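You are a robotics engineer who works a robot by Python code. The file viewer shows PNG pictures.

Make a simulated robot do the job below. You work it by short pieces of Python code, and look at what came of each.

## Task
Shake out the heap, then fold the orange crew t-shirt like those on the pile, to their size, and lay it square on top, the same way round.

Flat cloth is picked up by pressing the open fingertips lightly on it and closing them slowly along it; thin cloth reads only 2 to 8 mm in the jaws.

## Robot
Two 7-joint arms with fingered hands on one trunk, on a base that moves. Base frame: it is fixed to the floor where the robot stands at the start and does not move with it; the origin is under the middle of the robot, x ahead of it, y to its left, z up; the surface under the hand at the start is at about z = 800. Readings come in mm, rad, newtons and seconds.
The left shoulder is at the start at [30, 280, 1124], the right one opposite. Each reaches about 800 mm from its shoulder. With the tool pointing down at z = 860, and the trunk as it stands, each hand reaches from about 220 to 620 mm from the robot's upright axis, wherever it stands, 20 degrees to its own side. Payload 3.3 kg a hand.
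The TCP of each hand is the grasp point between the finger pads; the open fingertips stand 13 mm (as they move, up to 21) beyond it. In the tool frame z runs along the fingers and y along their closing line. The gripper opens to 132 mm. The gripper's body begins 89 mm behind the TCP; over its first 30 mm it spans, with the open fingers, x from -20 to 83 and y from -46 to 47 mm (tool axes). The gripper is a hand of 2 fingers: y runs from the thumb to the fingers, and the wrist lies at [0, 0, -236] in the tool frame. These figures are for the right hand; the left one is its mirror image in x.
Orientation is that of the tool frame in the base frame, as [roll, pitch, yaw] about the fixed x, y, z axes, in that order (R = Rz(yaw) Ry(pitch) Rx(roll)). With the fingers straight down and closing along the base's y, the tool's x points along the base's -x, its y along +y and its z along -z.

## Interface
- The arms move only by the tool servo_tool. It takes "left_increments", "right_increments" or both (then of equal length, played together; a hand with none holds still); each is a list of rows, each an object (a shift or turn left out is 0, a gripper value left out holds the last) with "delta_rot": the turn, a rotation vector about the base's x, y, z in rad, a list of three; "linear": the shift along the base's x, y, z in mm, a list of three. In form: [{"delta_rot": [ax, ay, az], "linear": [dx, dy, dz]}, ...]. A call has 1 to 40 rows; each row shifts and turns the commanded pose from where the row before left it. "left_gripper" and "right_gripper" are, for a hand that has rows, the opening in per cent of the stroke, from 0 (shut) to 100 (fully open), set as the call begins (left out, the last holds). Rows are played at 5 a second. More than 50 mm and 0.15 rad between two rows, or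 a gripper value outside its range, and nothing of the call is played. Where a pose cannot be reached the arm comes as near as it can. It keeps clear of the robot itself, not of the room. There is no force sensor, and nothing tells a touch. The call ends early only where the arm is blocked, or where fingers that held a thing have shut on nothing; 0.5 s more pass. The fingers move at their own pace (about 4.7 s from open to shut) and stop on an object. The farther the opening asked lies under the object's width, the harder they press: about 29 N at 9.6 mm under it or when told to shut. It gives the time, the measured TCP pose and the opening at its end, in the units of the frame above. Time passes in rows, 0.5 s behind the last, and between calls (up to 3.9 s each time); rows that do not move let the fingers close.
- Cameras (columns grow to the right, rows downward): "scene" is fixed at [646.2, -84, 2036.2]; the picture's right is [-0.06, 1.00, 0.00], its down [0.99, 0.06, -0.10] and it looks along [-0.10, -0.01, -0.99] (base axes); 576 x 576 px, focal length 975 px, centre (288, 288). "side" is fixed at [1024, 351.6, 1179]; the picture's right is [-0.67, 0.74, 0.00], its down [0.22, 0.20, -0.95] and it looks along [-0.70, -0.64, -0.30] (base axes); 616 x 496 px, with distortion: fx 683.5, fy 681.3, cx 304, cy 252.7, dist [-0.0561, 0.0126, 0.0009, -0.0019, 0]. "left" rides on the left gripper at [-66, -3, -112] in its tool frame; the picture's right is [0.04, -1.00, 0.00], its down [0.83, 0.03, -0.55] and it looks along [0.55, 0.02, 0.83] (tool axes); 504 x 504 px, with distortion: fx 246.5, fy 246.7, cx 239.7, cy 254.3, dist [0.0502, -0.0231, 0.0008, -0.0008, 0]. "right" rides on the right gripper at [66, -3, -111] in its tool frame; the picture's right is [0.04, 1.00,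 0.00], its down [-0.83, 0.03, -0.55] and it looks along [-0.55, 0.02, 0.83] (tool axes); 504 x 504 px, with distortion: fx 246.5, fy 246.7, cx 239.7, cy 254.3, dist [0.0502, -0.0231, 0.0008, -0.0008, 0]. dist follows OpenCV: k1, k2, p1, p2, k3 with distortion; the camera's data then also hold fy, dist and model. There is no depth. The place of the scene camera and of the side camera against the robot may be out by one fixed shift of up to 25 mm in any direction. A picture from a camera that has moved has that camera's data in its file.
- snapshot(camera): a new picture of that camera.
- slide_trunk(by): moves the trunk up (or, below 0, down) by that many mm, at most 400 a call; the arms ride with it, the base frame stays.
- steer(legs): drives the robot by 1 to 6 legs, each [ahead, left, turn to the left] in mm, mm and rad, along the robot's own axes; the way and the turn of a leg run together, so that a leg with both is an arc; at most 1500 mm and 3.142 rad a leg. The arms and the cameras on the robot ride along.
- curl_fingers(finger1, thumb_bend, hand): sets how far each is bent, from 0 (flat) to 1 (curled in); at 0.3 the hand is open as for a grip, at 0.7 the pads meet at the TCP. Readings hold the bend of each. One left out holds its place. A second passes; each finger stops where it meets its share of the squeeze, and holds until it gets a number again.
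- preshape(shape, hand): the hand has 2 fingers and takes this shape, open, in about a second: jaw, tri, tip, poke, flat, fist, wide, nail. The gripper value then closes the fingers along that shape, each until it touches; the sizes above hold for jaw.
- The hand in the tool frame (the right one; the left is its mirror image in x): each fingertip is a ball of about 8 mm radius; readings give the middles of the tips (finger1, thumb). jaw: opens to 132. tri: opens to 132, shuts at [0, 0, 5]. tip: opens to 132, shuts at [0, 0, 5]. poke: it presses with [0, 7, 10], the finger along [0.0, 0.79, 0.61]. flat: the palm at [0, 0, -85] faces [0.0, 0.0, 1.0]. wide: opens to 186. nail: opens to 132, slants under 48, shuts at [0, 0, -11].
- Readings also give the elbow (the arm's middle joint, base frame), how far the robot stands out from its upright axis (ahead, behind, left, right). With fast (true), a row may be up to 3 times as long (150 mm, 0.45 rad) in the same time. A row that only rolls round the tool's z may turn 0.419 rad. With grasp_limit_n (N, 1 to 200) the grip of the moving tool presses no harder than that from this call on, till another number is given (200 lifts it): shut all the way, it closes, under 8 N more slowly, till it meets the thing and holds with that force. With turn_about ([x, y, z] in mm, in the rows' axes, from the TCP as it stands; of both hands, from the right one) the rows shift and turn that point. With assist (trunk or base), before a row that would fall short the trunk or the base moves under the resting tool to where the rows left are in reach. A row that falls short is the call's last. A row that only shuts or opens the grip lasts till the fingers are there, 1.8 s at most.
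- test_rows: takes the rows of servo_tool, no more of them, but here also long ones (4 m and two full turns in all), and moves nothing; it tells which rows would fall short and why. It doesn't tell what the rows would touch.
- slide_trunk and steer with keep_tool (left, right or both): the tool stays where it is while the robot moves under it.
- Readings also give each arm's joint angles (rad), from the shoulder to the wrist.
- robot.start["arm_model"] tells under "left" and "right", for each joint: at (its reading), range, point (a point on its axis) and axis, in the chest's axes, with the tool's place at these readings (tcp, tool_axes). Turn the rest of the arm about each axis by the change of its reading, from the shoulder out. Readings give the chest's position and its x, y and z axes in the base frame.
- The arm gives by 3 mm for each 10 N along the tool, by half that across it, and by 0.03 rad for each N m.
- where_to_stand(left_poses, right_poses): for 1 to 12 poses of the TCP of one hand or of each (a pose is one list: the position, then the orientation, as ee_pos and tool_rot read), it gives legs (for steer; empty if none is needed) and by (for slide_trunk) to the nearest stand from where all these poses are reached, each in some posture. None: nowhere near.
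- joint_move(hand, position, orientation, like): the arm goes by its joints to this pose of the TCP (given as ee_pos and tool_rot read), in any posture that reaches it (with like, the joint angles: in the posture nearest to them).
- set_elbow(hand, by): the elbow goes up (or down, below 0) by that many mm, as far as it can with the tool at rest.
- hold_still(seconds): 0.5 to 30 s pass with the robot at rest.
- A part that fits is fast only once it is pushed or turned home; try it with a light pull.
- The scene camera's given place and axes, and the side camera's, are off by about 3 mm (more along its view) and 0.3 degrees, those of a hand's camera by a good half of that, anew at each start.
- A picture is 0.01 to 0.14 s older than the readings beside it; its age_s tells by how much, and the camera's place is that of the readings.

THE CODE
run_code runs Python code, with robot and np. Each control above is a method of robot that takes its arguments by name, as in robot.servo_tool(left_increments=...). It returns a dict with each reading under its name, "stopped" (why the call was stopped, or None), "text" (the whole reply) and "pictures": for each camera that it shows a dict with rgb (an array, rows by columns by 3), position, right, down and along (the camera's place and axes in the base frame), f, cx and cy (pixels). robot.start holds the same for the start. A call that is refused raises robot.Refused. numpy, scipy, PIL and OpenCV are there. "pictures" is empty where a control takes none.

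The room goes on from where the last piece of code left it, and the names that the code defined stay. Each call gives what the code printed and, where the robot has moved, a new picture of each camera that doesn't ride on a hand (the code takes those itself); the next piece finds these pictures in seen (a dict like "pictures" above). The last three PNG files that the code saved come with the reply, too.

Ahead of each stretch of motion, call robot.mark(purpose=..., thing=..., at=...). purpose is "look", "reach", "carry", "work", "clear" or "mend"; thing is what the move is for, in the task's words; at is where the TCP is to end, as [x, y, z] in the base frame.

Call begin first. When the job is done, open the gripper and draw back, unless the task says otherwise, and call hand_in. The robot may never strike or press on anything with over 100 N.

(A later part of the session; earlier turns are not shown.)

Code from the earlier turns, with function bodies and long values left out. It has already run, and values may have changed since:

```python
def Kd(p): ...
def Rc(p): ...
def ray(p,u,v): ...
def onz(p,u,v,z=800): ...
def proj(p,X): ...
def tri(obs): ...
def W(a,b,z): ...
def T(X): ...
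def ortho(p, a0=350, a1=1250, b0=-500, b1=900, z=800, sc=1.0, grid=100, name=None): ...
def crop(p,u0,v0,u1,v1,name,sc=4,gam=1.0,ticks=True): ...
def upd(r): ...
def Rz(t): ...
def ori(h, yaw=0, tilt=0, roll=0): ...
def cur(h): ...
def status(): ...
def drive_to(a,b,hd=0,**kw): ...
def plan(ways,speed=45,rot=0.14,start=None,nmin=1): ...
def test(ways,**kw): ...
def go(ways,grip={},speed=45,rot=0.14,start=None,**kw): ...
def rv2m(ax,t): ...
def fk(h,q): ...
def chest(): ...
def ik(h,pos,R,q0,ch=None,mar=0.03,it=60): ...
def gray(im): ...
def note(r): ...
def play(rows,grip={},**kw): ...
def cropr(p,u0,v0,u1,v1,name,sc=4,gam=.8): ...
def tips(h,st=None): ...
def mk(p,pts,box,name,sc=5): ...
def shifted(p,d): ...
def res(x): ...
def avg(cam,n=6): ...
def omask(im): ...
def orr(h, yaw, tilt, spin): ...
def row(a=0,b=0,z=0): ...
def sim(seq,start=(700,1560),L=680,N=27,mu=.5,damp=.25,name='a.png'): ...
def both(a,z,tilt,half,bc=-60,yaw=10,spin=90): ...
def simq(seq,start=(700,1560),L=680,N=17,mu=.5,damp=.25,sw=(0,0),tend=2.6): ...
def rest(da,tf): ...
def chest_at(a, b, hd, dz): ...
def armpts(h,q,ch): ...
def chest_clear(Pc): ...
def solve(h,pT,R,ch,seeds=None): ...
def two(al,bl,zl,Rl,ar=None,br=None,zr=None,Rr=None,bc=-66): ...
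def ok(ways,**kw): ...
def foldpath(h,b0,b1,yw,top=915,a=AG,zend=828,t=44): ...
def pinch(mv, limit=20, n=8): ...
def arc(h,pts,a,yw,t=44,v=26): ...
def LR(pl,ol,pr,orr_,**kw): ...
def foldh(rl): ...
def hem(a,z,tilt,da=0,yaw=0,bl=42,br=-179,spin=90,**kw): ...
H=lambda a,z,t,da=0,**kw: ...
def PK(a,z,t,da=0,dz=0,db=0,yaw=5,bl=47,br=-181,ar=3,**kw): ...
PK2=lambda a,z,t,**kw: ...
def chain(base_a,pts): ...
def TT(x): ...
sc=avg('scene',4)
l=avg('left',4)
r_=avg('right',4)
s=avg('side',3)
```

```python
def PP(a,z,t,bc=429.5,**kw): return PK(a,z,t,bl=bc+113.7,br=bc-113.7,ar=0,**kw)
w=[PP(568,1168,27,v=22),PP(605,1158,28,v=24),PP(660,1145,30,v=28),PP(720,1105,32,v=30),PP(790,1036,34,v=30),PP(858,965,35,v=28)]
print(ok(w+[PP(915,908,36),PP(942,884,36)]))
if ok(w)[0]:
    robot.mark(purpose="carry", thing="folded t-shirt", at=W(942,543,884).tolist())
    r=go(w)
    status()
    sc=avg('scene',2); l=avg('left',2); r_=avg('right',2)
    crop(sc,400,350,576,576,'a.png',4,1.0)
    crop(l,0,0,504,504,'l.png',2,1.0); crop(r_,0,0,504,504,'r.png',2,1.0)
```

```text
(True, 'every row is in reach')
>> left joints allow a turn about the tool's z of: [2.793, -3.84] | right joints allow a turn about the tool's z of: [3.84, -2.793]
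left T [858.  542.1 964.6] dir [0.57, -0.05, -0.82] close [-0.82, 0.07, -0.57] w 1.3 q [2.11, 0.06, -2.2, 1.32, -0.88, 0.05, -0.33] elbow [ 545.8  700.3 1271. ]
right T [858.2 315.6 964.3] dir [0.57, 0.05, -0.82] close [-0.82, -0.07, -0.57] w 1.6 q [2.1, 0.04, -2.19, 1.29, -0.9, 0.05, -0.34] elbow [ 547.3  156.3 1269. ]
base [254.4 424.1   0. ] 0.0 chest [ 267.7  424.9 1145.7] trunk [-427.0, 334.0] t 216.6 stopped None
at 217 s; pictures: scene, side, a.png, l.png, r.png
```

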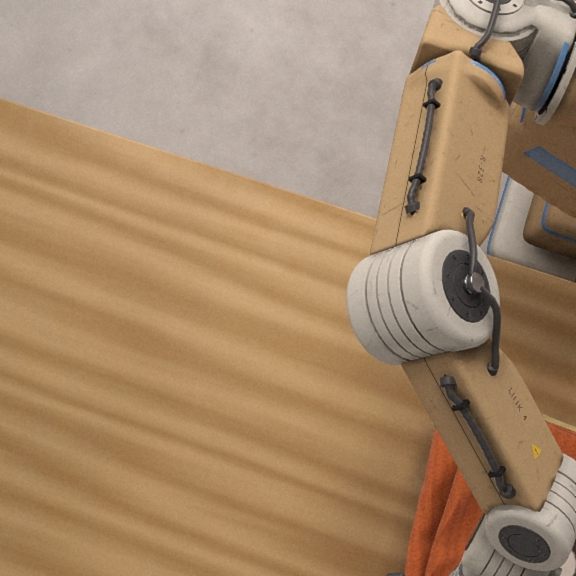

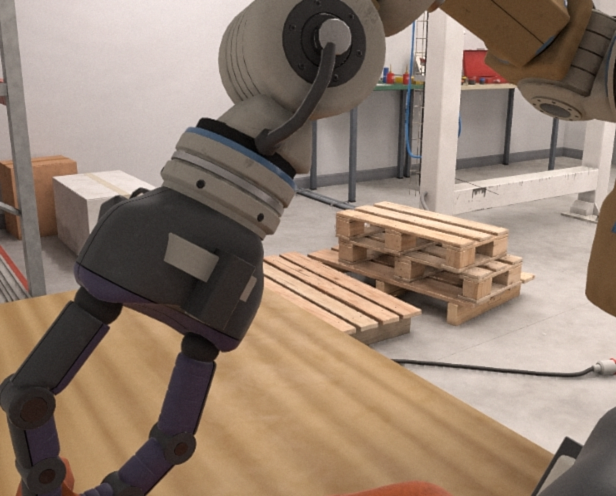

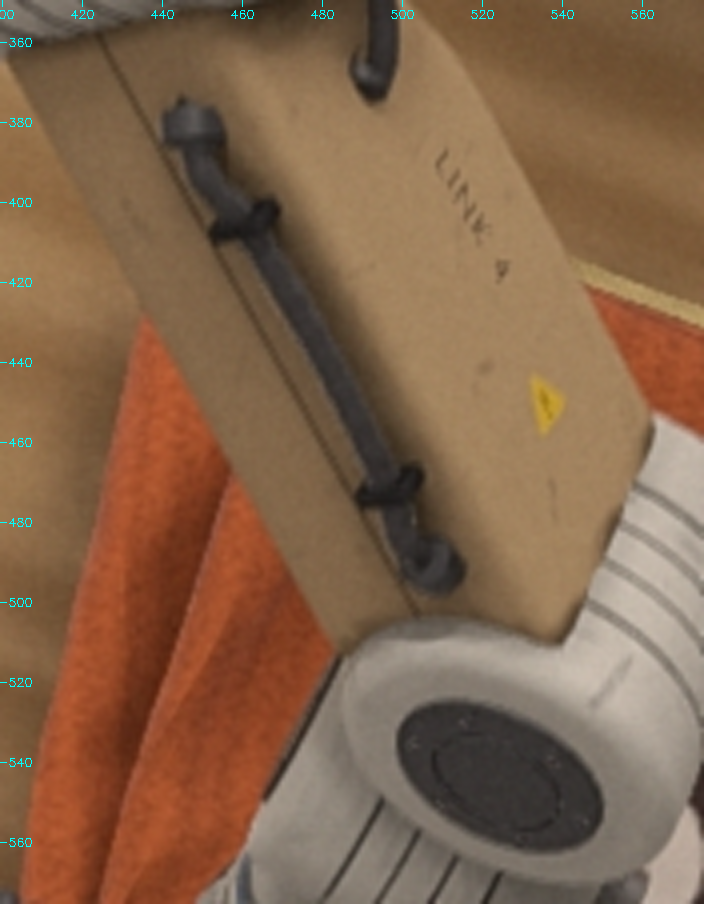

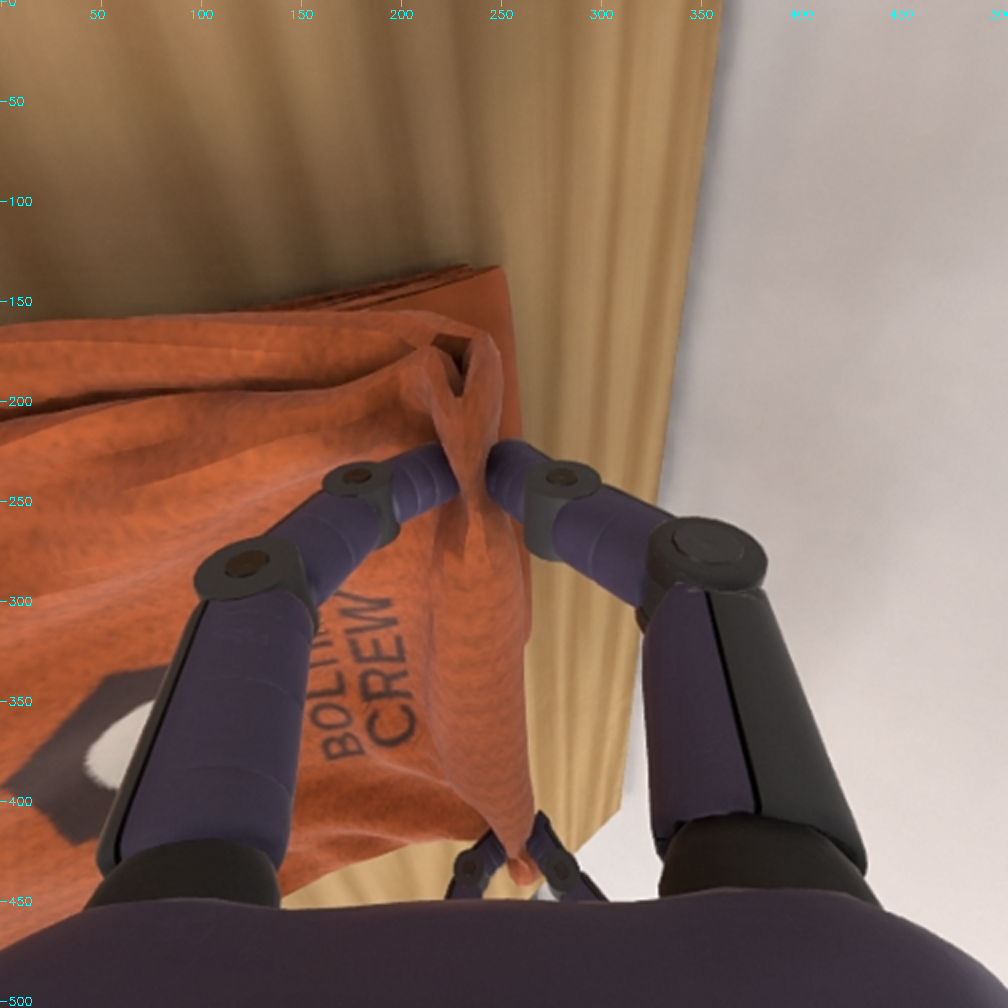

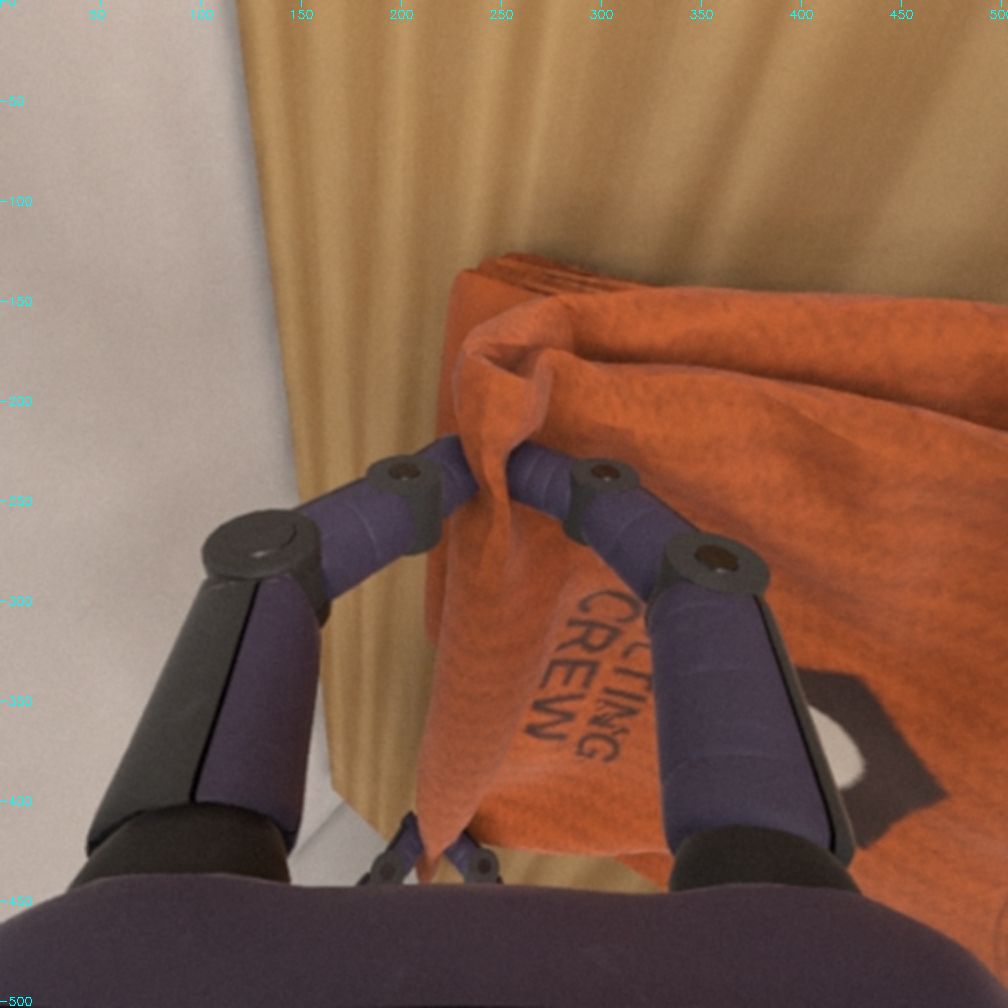

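```python
ortho(l,560,1000,230,630,z=868,sc=2,grid=50,name='pl.png')
ortho(r_,560,1000,230,630,z=868,sc=2,grid=50,name='pr.png')
for nm,(u,v) in dict(collar=(576,425),collar2=(546,413),hem=(435,429),hem2=(405,570),top=(457,468),top2=(425,570)).items():
    print(nm,T(onz(sc,u,v,865)).round(1))
print('logo',TT(tri([(l,2,395),(r_,473,396)])))
print('C',TT(tri([(l,196,372),(r_,302,296)])))
```

```text
collar [589.1 412.7 865. ]
collar2 [586.5 375.3 865. ]
hem [644.  256.9 865. ]
hem2 [808.7 271.  865. ]
top [679.2 294.5 865. ]
top2 [801.6 292.9 865. ]
logo (array([688.7, 430.4, 861. ]), [0.8, 0.8])
C (array([825. , 378. , 909.8]), [3.2, 3.2])
at 217 s; pictures: pl.png, pr.png
```

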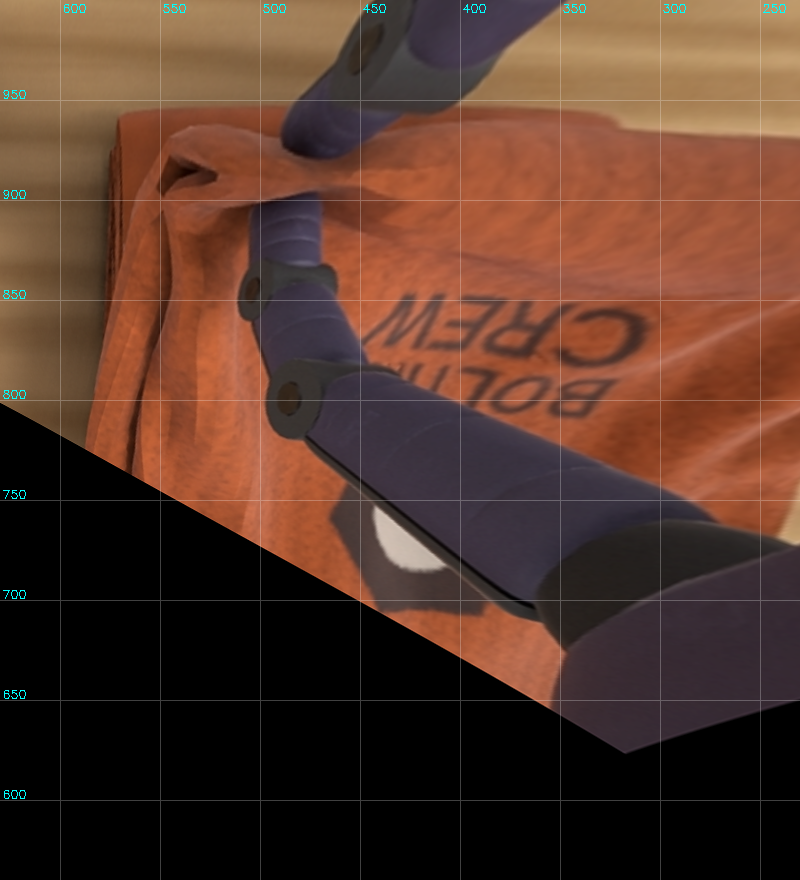

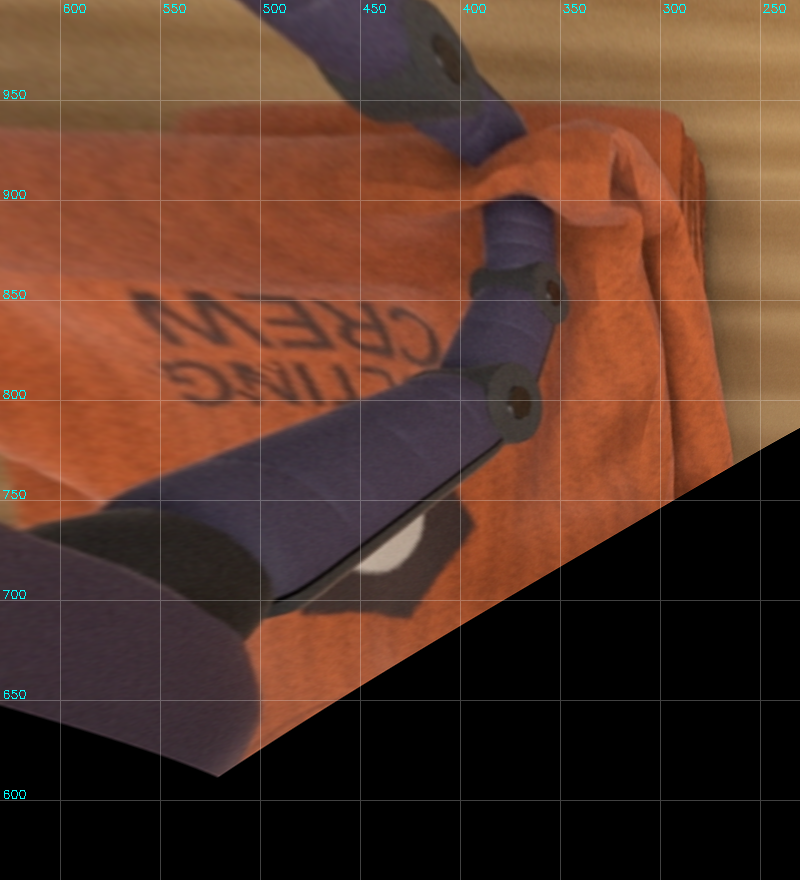

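```python
w=[PP(912,912,35,v=24),PP(941,884,35,v=14)]
print(ok(w))
r=go(w)
status()
sc=avg('scene',2); l=avg('left',2); r_=avg('right',2)
crop(sc,400,350,576,576,'a.png',4,1.0)
crop(l,0,0,504,504,'l.png',2,1.0); crop(r_,0,0,504,504,'r.png',2,1.0)
```

```text
(True, 'every row is in reach')
>> left joints allow a turn about the tool's z of: [2.443, -3.665] | right joints allow a turn about the tool's z of: [3.491, -2.443]
left T [942.3 542.7 886.7] dir [0.57, -0.05, -0.82] close [-0.82, 0.08, -0.57] w 1.8 q [1.67, -0.26, -2.47, 0.32, -0.71, 0.43, -0.62] elbow [ 559.6  615.  1139. ]
right T [941.2 316.5 887.2] dir [0.57, 0.05, -0.82] close [-0.82, -0.07, -0.57] w 2.1 q [1.66, -0.28, -2.51, 0.31, -0.7, 0.46, -0.57] elbow [ 558.2  241.7 1137. ]
base [254.3 424.    0. ] 0.0 chest [ 265.6  424.9 1145.5] trunk [-427.0, 334.0] t 218.8 stopped None
at 219 s; pictures: scene, side, a.png, l.png, r.png
```

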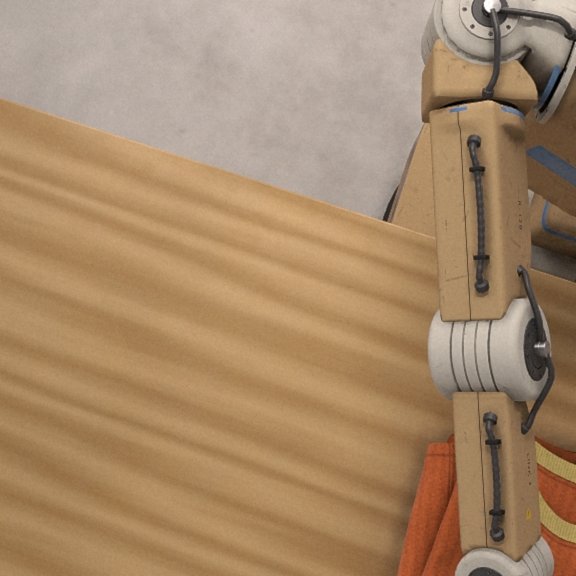

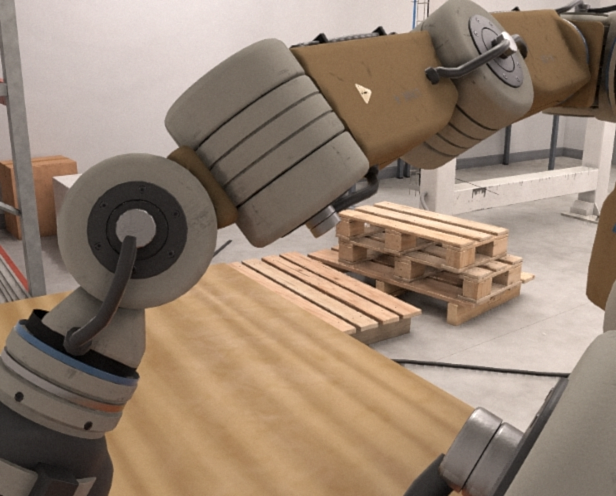

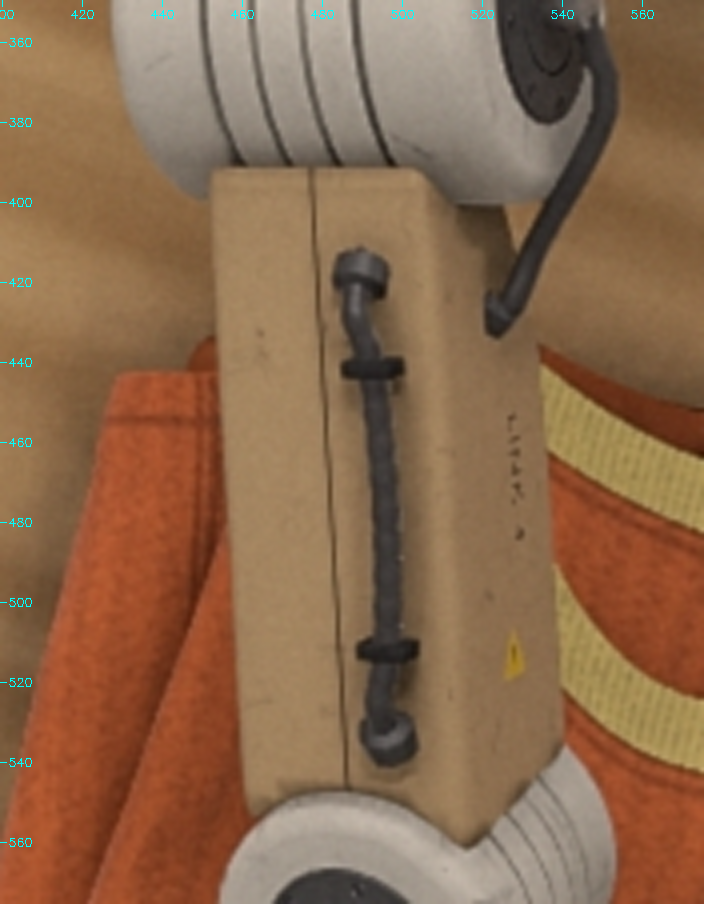

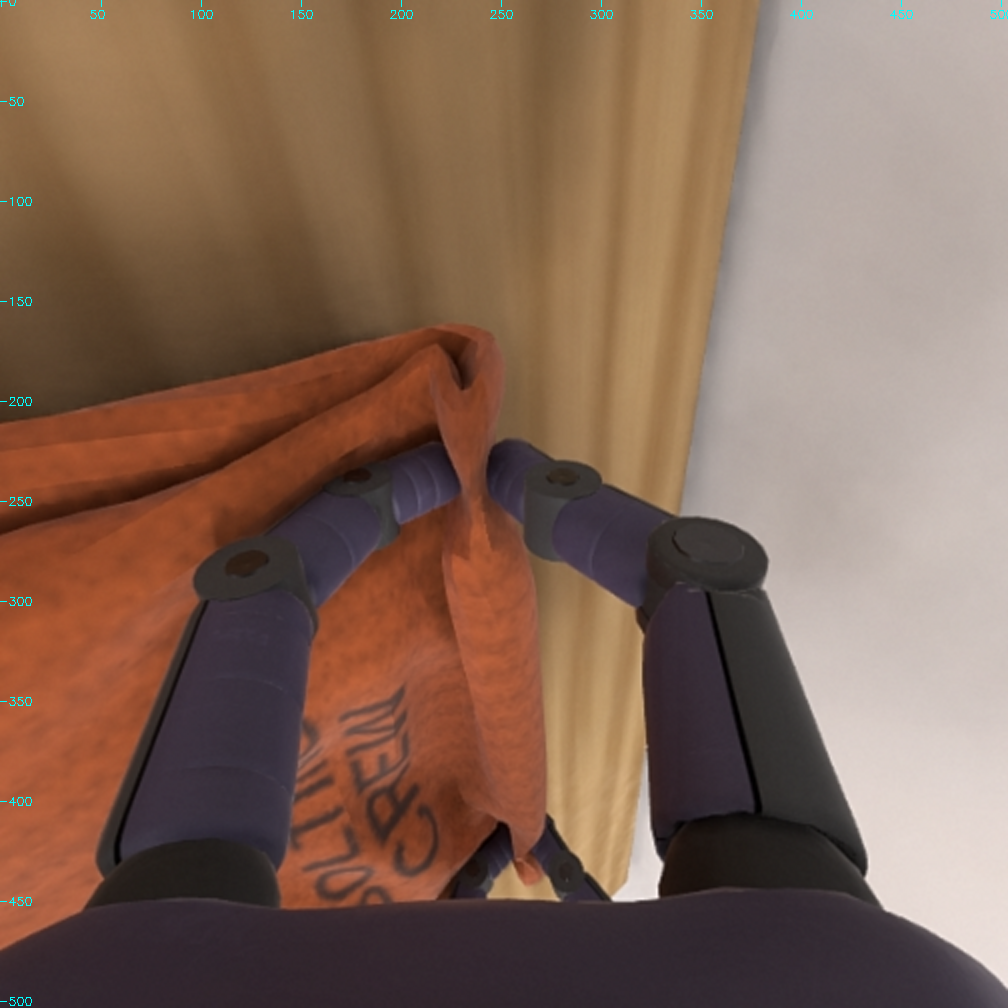

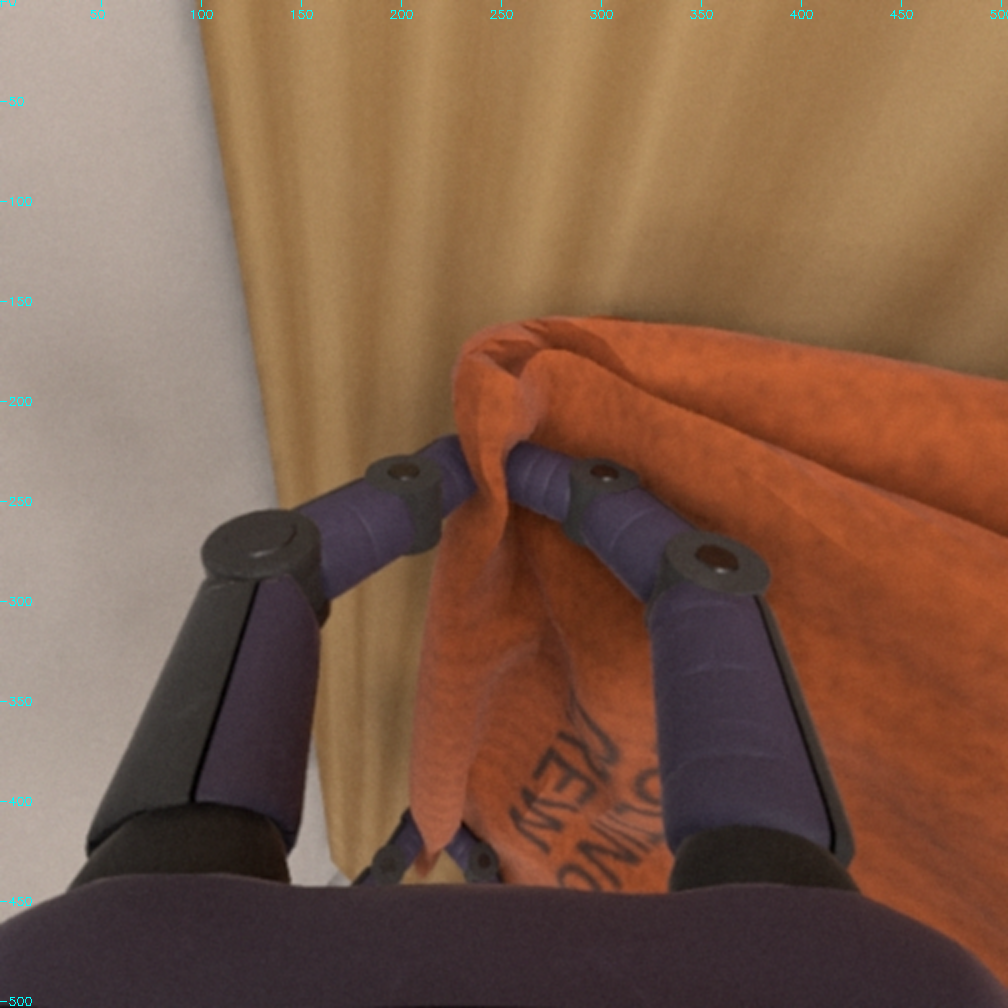

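```python
w=[PP(951,900,39,n=6)]
print(ok(w+[PP(955,930,42)]))
robot.mark(purpose="clear", thing="folded t-shirt", at=W(951,543,900).tolist())
r=go(w,grip={'left':26,'right':26})
status()
sc=avg('scene',2); l=avg('left',2); r_=avg('right',2)
crop(l,0,0,504,504,'l.png',2,1.0); crop(r_,0,0,504,504,'r.png',2,1.0)
```

```text
(True, 'every row is in reach')
>> left joints allow a turn about the tool's z of: [2.443, -3.84] | right joints allow a turn about the tool's z of: [3.665, -2.443]
left T [951.9 542.5 897.3] dir [0.63, -0.05, -0.78] close [-0.77, 0.07, -0.63] w 37.7 q [1.72, -0.18, -2.29, 0.48, -0.74, 0.2, -0.68] elbow [ 564.6  631.8 1156. ]
right T [953.3 316.2 897.8] dir [0.63, 0.05, -0.78] close [-0.77, -0.07, -0.63] w 39.5 q [1.7, -0.23, -2.35, 0.4, -0.73, 0.27, -0.66] elbow [ 561.9  231.3 1149. ]
base [254.4 424.1   0. ] 0.0 chest [ 267.5  424.9 1145.4] trunk [-427.0, 334.0] t 220.6 stopped None
at 221 s; pictures: scene, side, l.png, r.png
```

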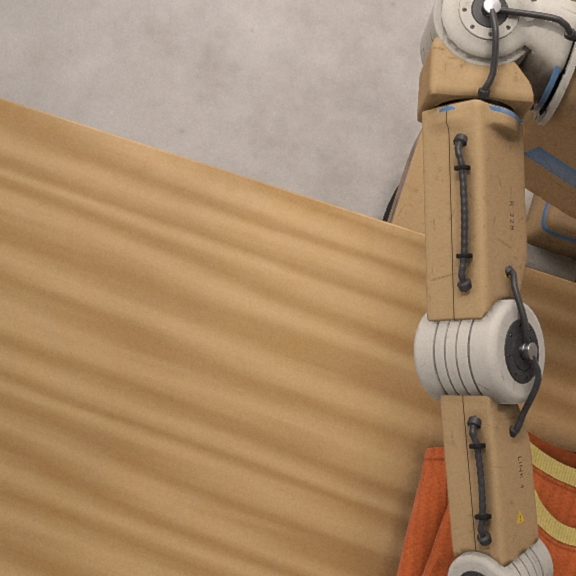

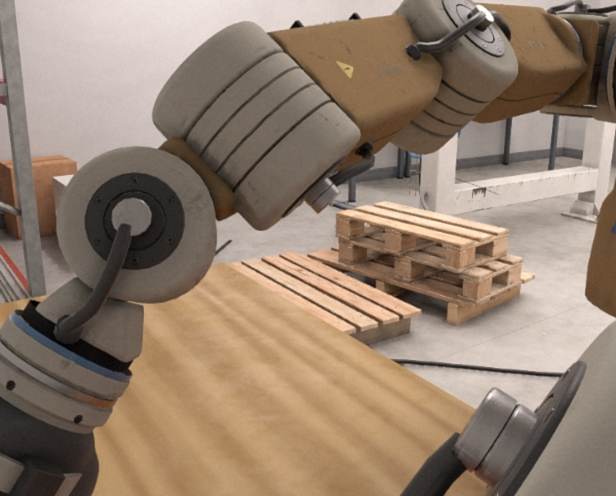

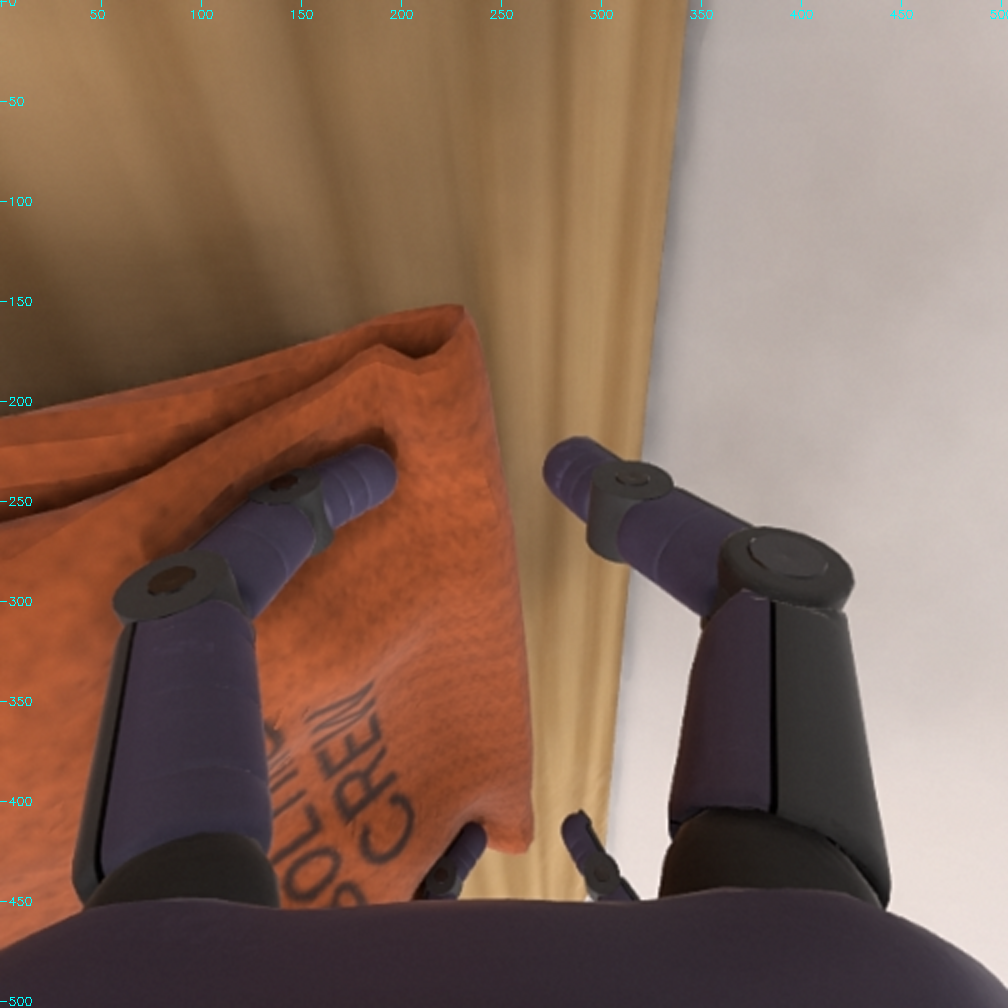

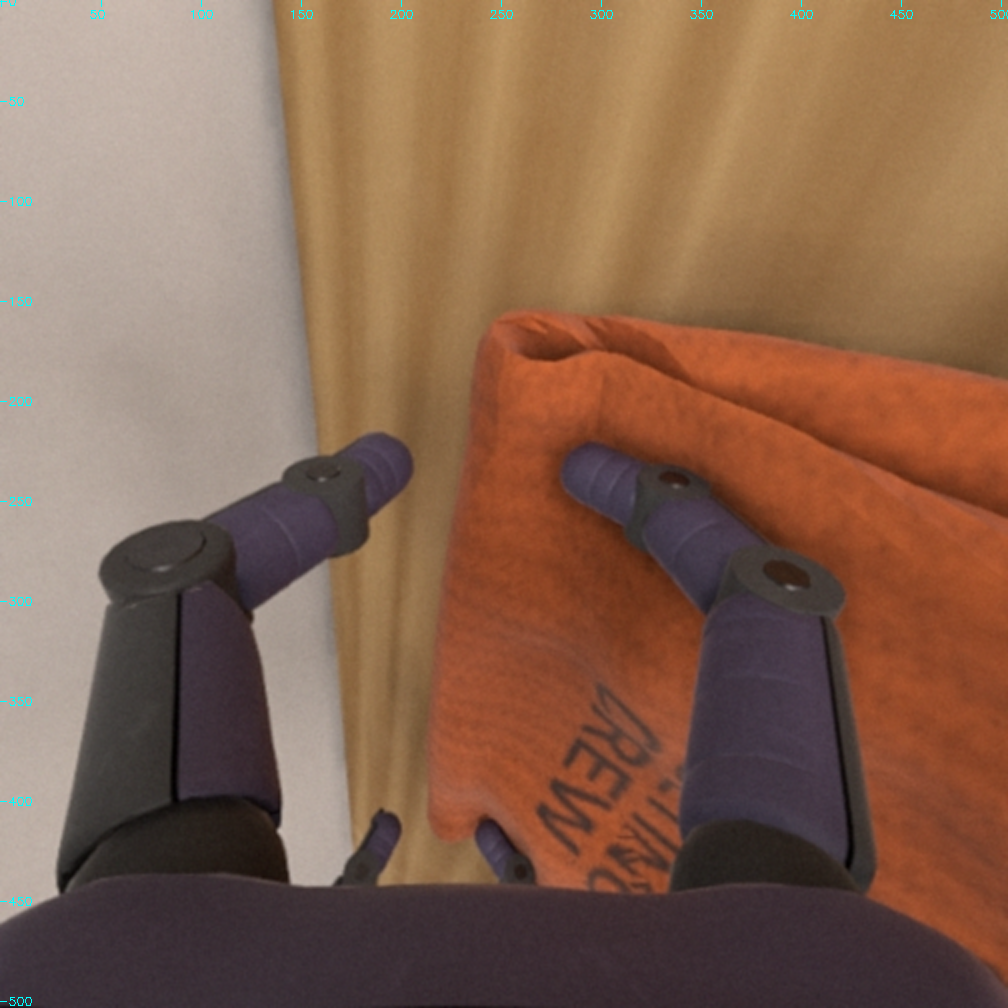

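```python
print('far left',TT(tri([(l,231,153),(r_,222,419)])))
print('far right',TT(tri([(l,262,426),(r_,252,157)])))
for z in (860,870):
    print(z,[T(onz(l,u,v,z)).round(0).tolist() for u,v in [(231,152),(245,200),(258,300),(265,400)]])
    print(z,[T(onz(r_,u,v,z)).round(0).tolist() for u,v in [(246,162),(236,200),(220,300),(214,390)]])
print('C',TT(tri([(l,190,430),(r_,300,346)])))
for nm,(u,v) in dict(collar=(576,466),collar2=(531,444),hem=(426,448)).items():
    print(nm,T(onz(sc,u,v,862)).round(1))
print(tips('left'),tips('right'))
crop(sc,400,380,576,576,'a.png',5,1.0)
```

```text
far left (array([960.2, 583.7, 882.5]), [3.4, 3.4])
far right (array([959. , 276.3, 887.1]), [1.3, 1.3])
860 [[981.0, 577.0, 860.0], [987.0, 544.0, 860.0], [991.0, 443.0, 860.0], [987.0, 251.0, 860.0]]
860 [[983.0, 289.0, 860.0], [988.0, 316.0, 860.0], [994.0, 421.0, 860.0], [990.0, 593.0, 860.0]]
870 [[973.0, 580.0, 870.0], [980.0, 550.0, 870.0], [983.0, 457.0, 870.0], [979.0, 280.0, 870.0]]
870 [[976.0, 286.0, 870.0], [980.0, 310.0, 870.0], [986.0, 407.0, 870.0], [982.0, 565.0, 870.0]]
C (array([899.5, 381. , 880.6]), [8.6, 8.6])
collar [634.6 426.7 862. ]
collar2 [626.3 369.5 862. ]
hem [668.3 253.8 862. ]
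[array([1040.5,  293.2,  873.9]), array([1079.8,  278.3,  910.6])] [array([983.5,  69.9, 875.7]), array([1024.6,   63.5,  911.7])]
at 221 s; pictures: a.png
```

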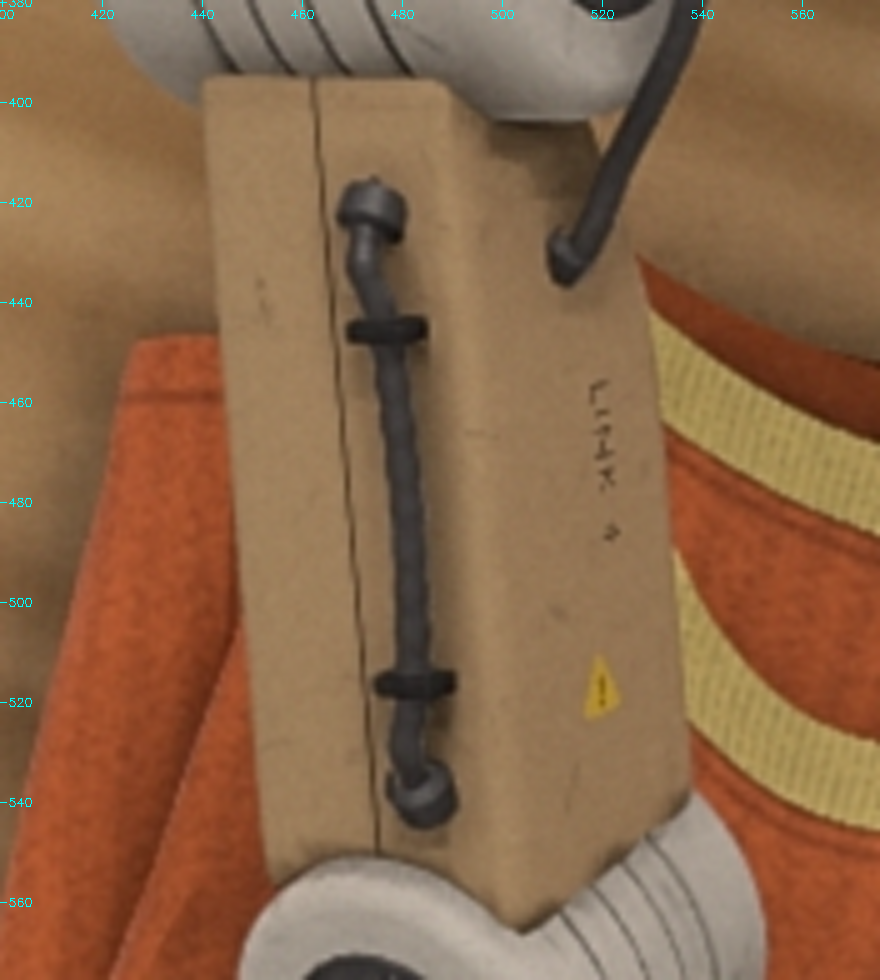

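```python
w=[PP(945,935,39,v=22),PP(880,1010,34,v=40),PK(745,1100,20,bl=545,br=305,ar=0,v=42)]
print(ok(w))
robot.mark(purpose="clear", thing="folded t-shirt", at=W(745,545,1100).tolist())
if ok(w)[0]:
    r=go(w,grip={'left':40,'right':40})
    status()
    sc=avg('scene',3); l=avg('left',3); r_=avg('right',3)
    crop(l,0,0,504,504,'l.png',2,1.0); crop(r_,0,0,504,504,'r.png',2,1.0)
```

```text
(True, 'every row is in reach')
>> left joints allow a turn about the tool's z of: [2.967, -3.491] | right joints allow a turn about the tool's z of: [3.491, -2.967]
left T [ 742.1  546.3 1100.4] dir [0.34, -0.04, -0.94] close [-0.94, 0.08, -0.34] w 53.8 q [2.47, 0.09, -2.03, 1.35, -1.24, 0.59, -0.39] elbow [ 481.5  705.3 1358. ]
right T [ 740.9  304.2 1099.7] dir [0.35, 0.03, -0.94] close [-0.93, -0.08, -0.35] w 53.0 q [2.47, 0.09, -2.03, 1.37, -1.24, 0.58, -0.38] elbow [ 482.7  142.6 1359. ]
base [254.4 424.1   0. ] 0.0 chest [ 266.3  424.9 1145.1] trunk [-427.0, 334.0] t 223.6 stopped None
at 224 s; pictures: scene, side, l.png, r.png
```

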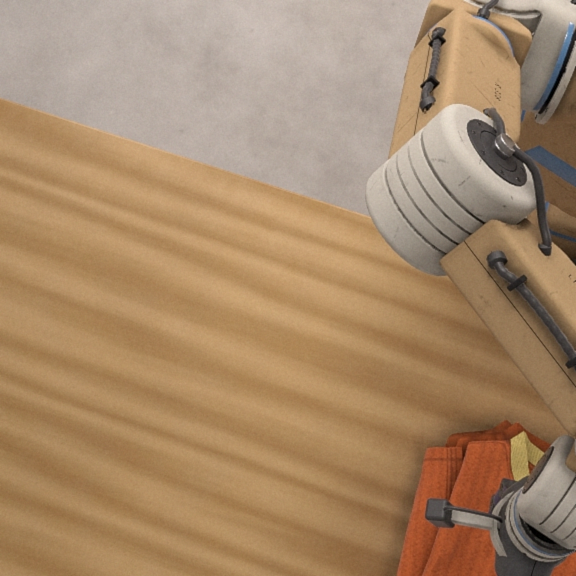

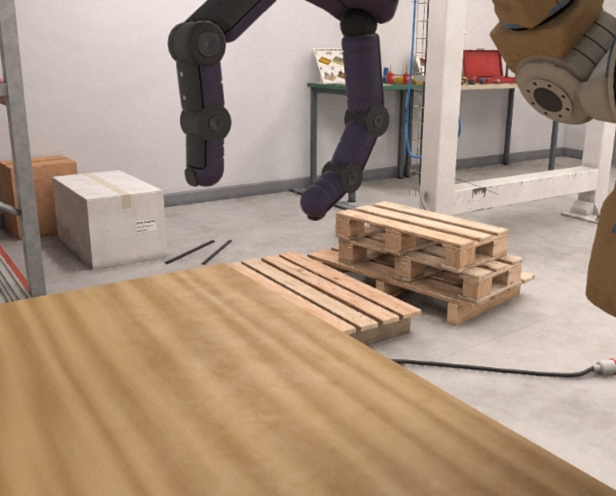

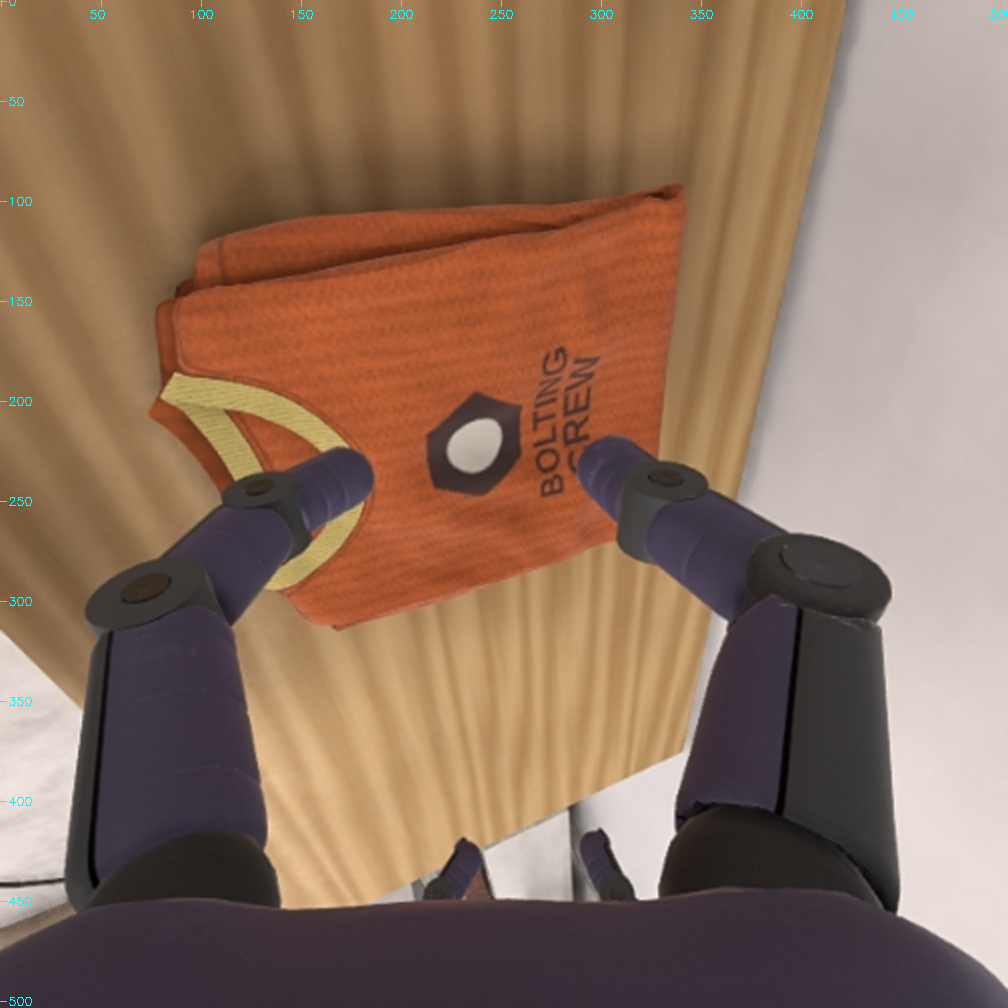

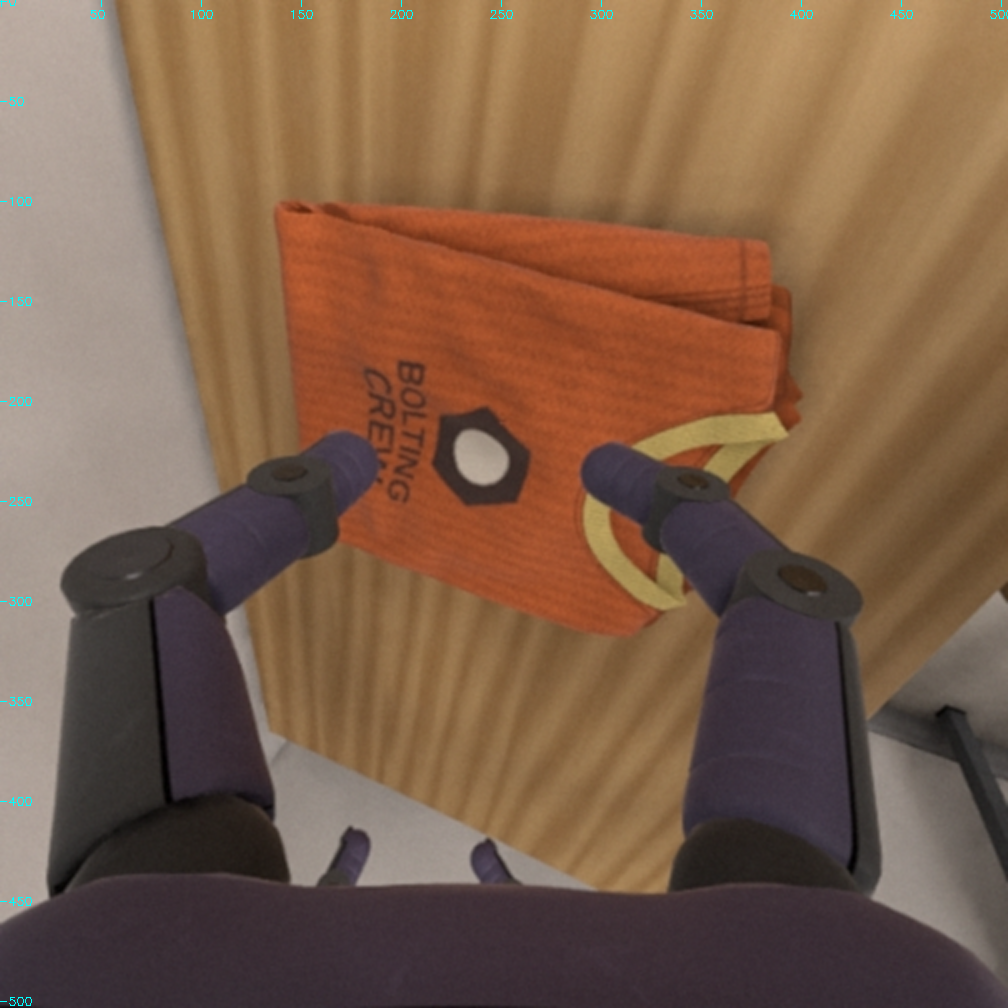

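```python
laid=dict(sc=sc,l=l,r=r_)
def outline(name,z,pic):
    ortho(pic,570,1010,220,640,z=z,sc=2,grid=50,name=name)
outline('pl.png',862,l); outline('pr.png',862,r_)
crop(sc,385,400,576,576,'a.png',5,1.0)
print('hemR corner',TT(tri([(sc,426,448),(r_,383,121)])))
print('hemR seam',TT(tri([(sc,448,446.5),(r_,385,143)])))
print('hemR flap end',TT(tri([(sc,462,447),(r_,385,160)])))
print('shoulderR',TT(tri([(sc,469,443),(r_,388,166)])),TT(tri([(l,153,312),(r_,388,166)])))
print('collar tipR',TT(tri([(sc,525,431),(r_,394,217)])))
print('collar tipL',TT(tri([(l,80,199),(r_,342,302)])))
print('shoulderL',TT(tri([(l,87,150),(r_,316,317)])))
print('logo',TT(tri([(l,237,223),(r_,241,228)])))
```

```text
hemR corner (array([667.8, 255.7, 855.8]), [1.1, 1.1])
hemR seam (array([658.8, 275.3, 874.5]), [0.4, 0.4])
hemR flap end (array([654.2, 288.7, 888.8]), [0.1, 0.1])
shoulderR (array([647.4, 295.8, 881.5]), [0.5, 0.5]) (array([639.2, 299.9, 858.9]), [3.7, 3.7])
collar tipR (array([613.5, 355.4, 868.4]), [1.7, 1.7])
collar tipL (array([617.9, 517. , 860.6]), [0.6, 0.6])
shoulderL (array([647.4, 568.1, 861.8]), [1.2, 1.2])
logo (array([808.1, 430.4, 868.8]), [0.1, 0.1])
at 224 s; pictures: pl.png, pr.png, a.png
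```

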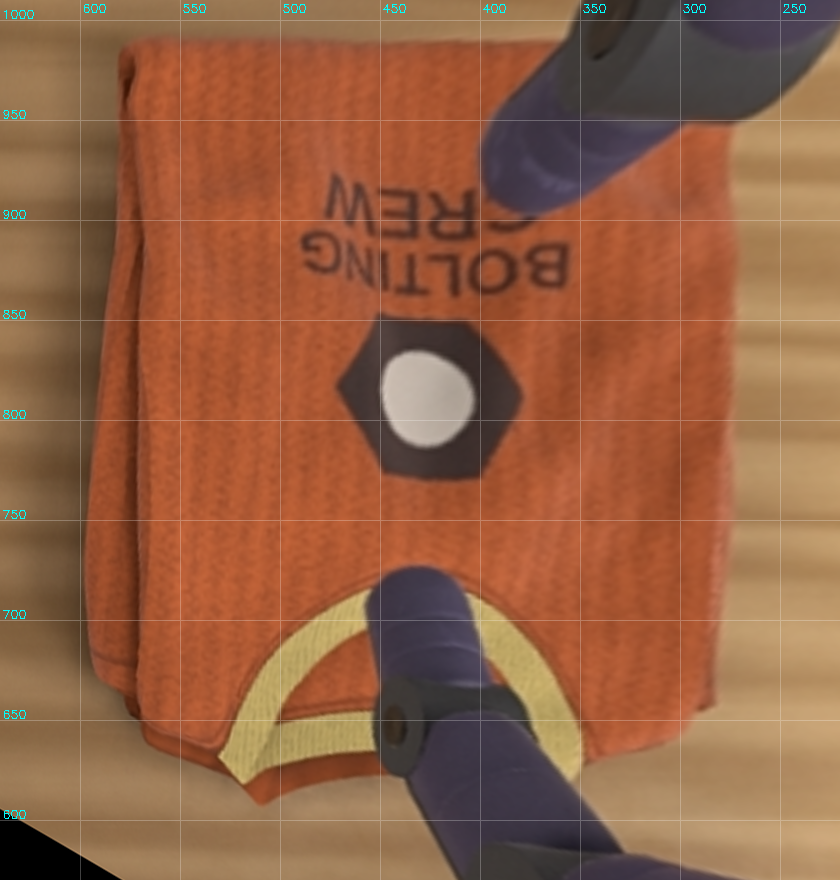

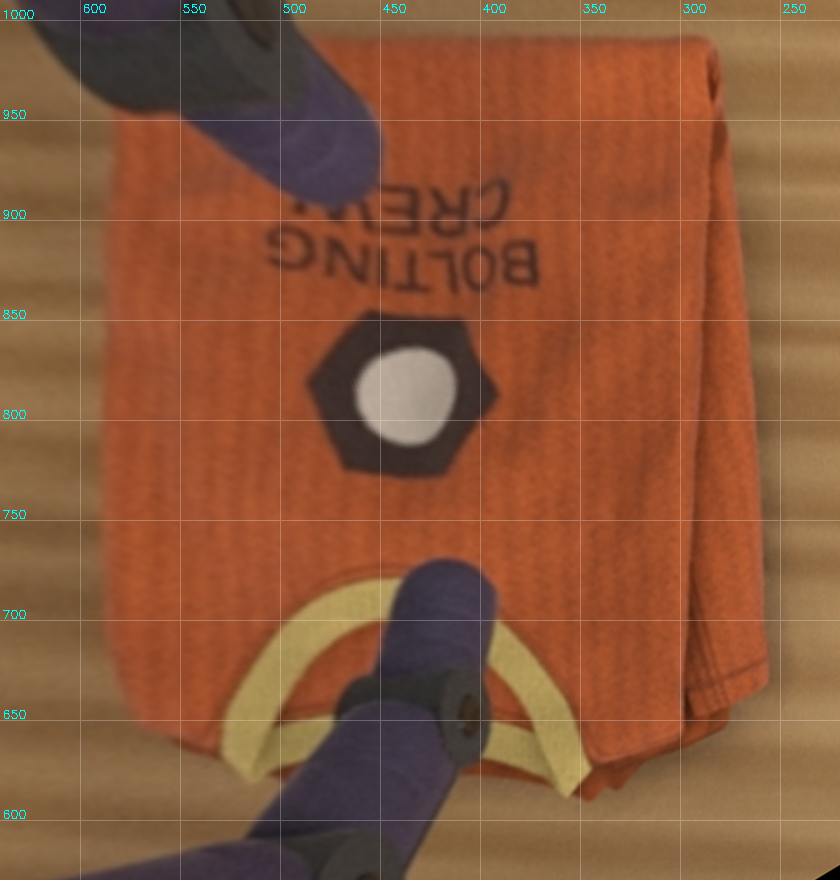

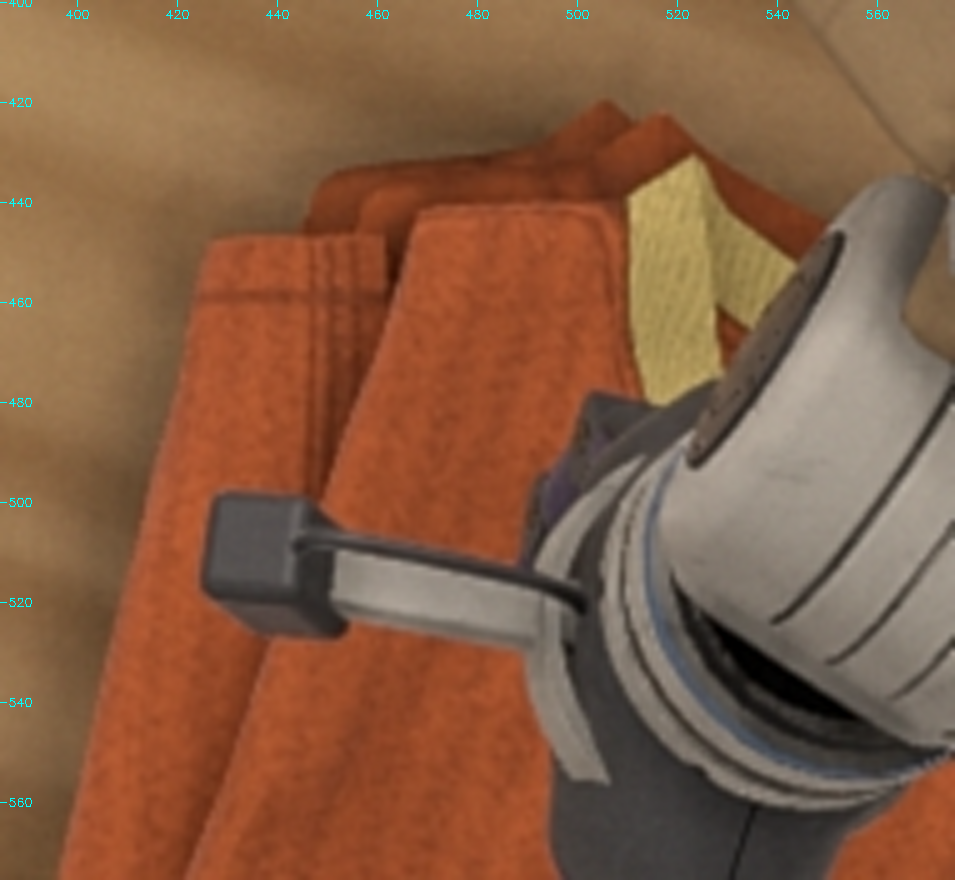

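```python
for h,y,t,s_ in [('right',10,48,90),('left',-10,20,90),('left',-5,20,90)]:
    R=orr(h,y,t,s_)
    M=R if isinstance(R,np.ndarray) else R.as_matrix()
    print(h,type(R),[T(M[:,i]).round(2).tolist() for i in range(3)])
print(PK(700,1000,20))
```

```text
right <class 'numpy.ndarray'> [[0.17, -0.98, -0.0], [-0.66, -0.12, -0.74], [0.73, 0.13, -0.67]]
left <class 'numpy.ndarray'> [[-0.17, -0.98, 0.0], [-0.93, 0.16, -0.34], [0.34, -0.06, -0.94]]
left <class 'numpy.ndarray'> [[-0.09, -1.0, 0.0], [-0.94, 0.08, -0.34], [0.34, -0.03, -0.94]]
{'left': ((700, 47, 1000), array([[-0.3, -0.9,  0.3],
       [-0.9,  0.3, -0.1],
       [ 0. , -0.3, -0.9]])), 'right': ((703, -181, 1000), array([[-0.2, -0.9,  0.3],
       [-1. ,  0.2, -0.1],
       [-0. , -0.3, -0.9]]))}
at 224 s; pictures: none, as the robot has not moved
```

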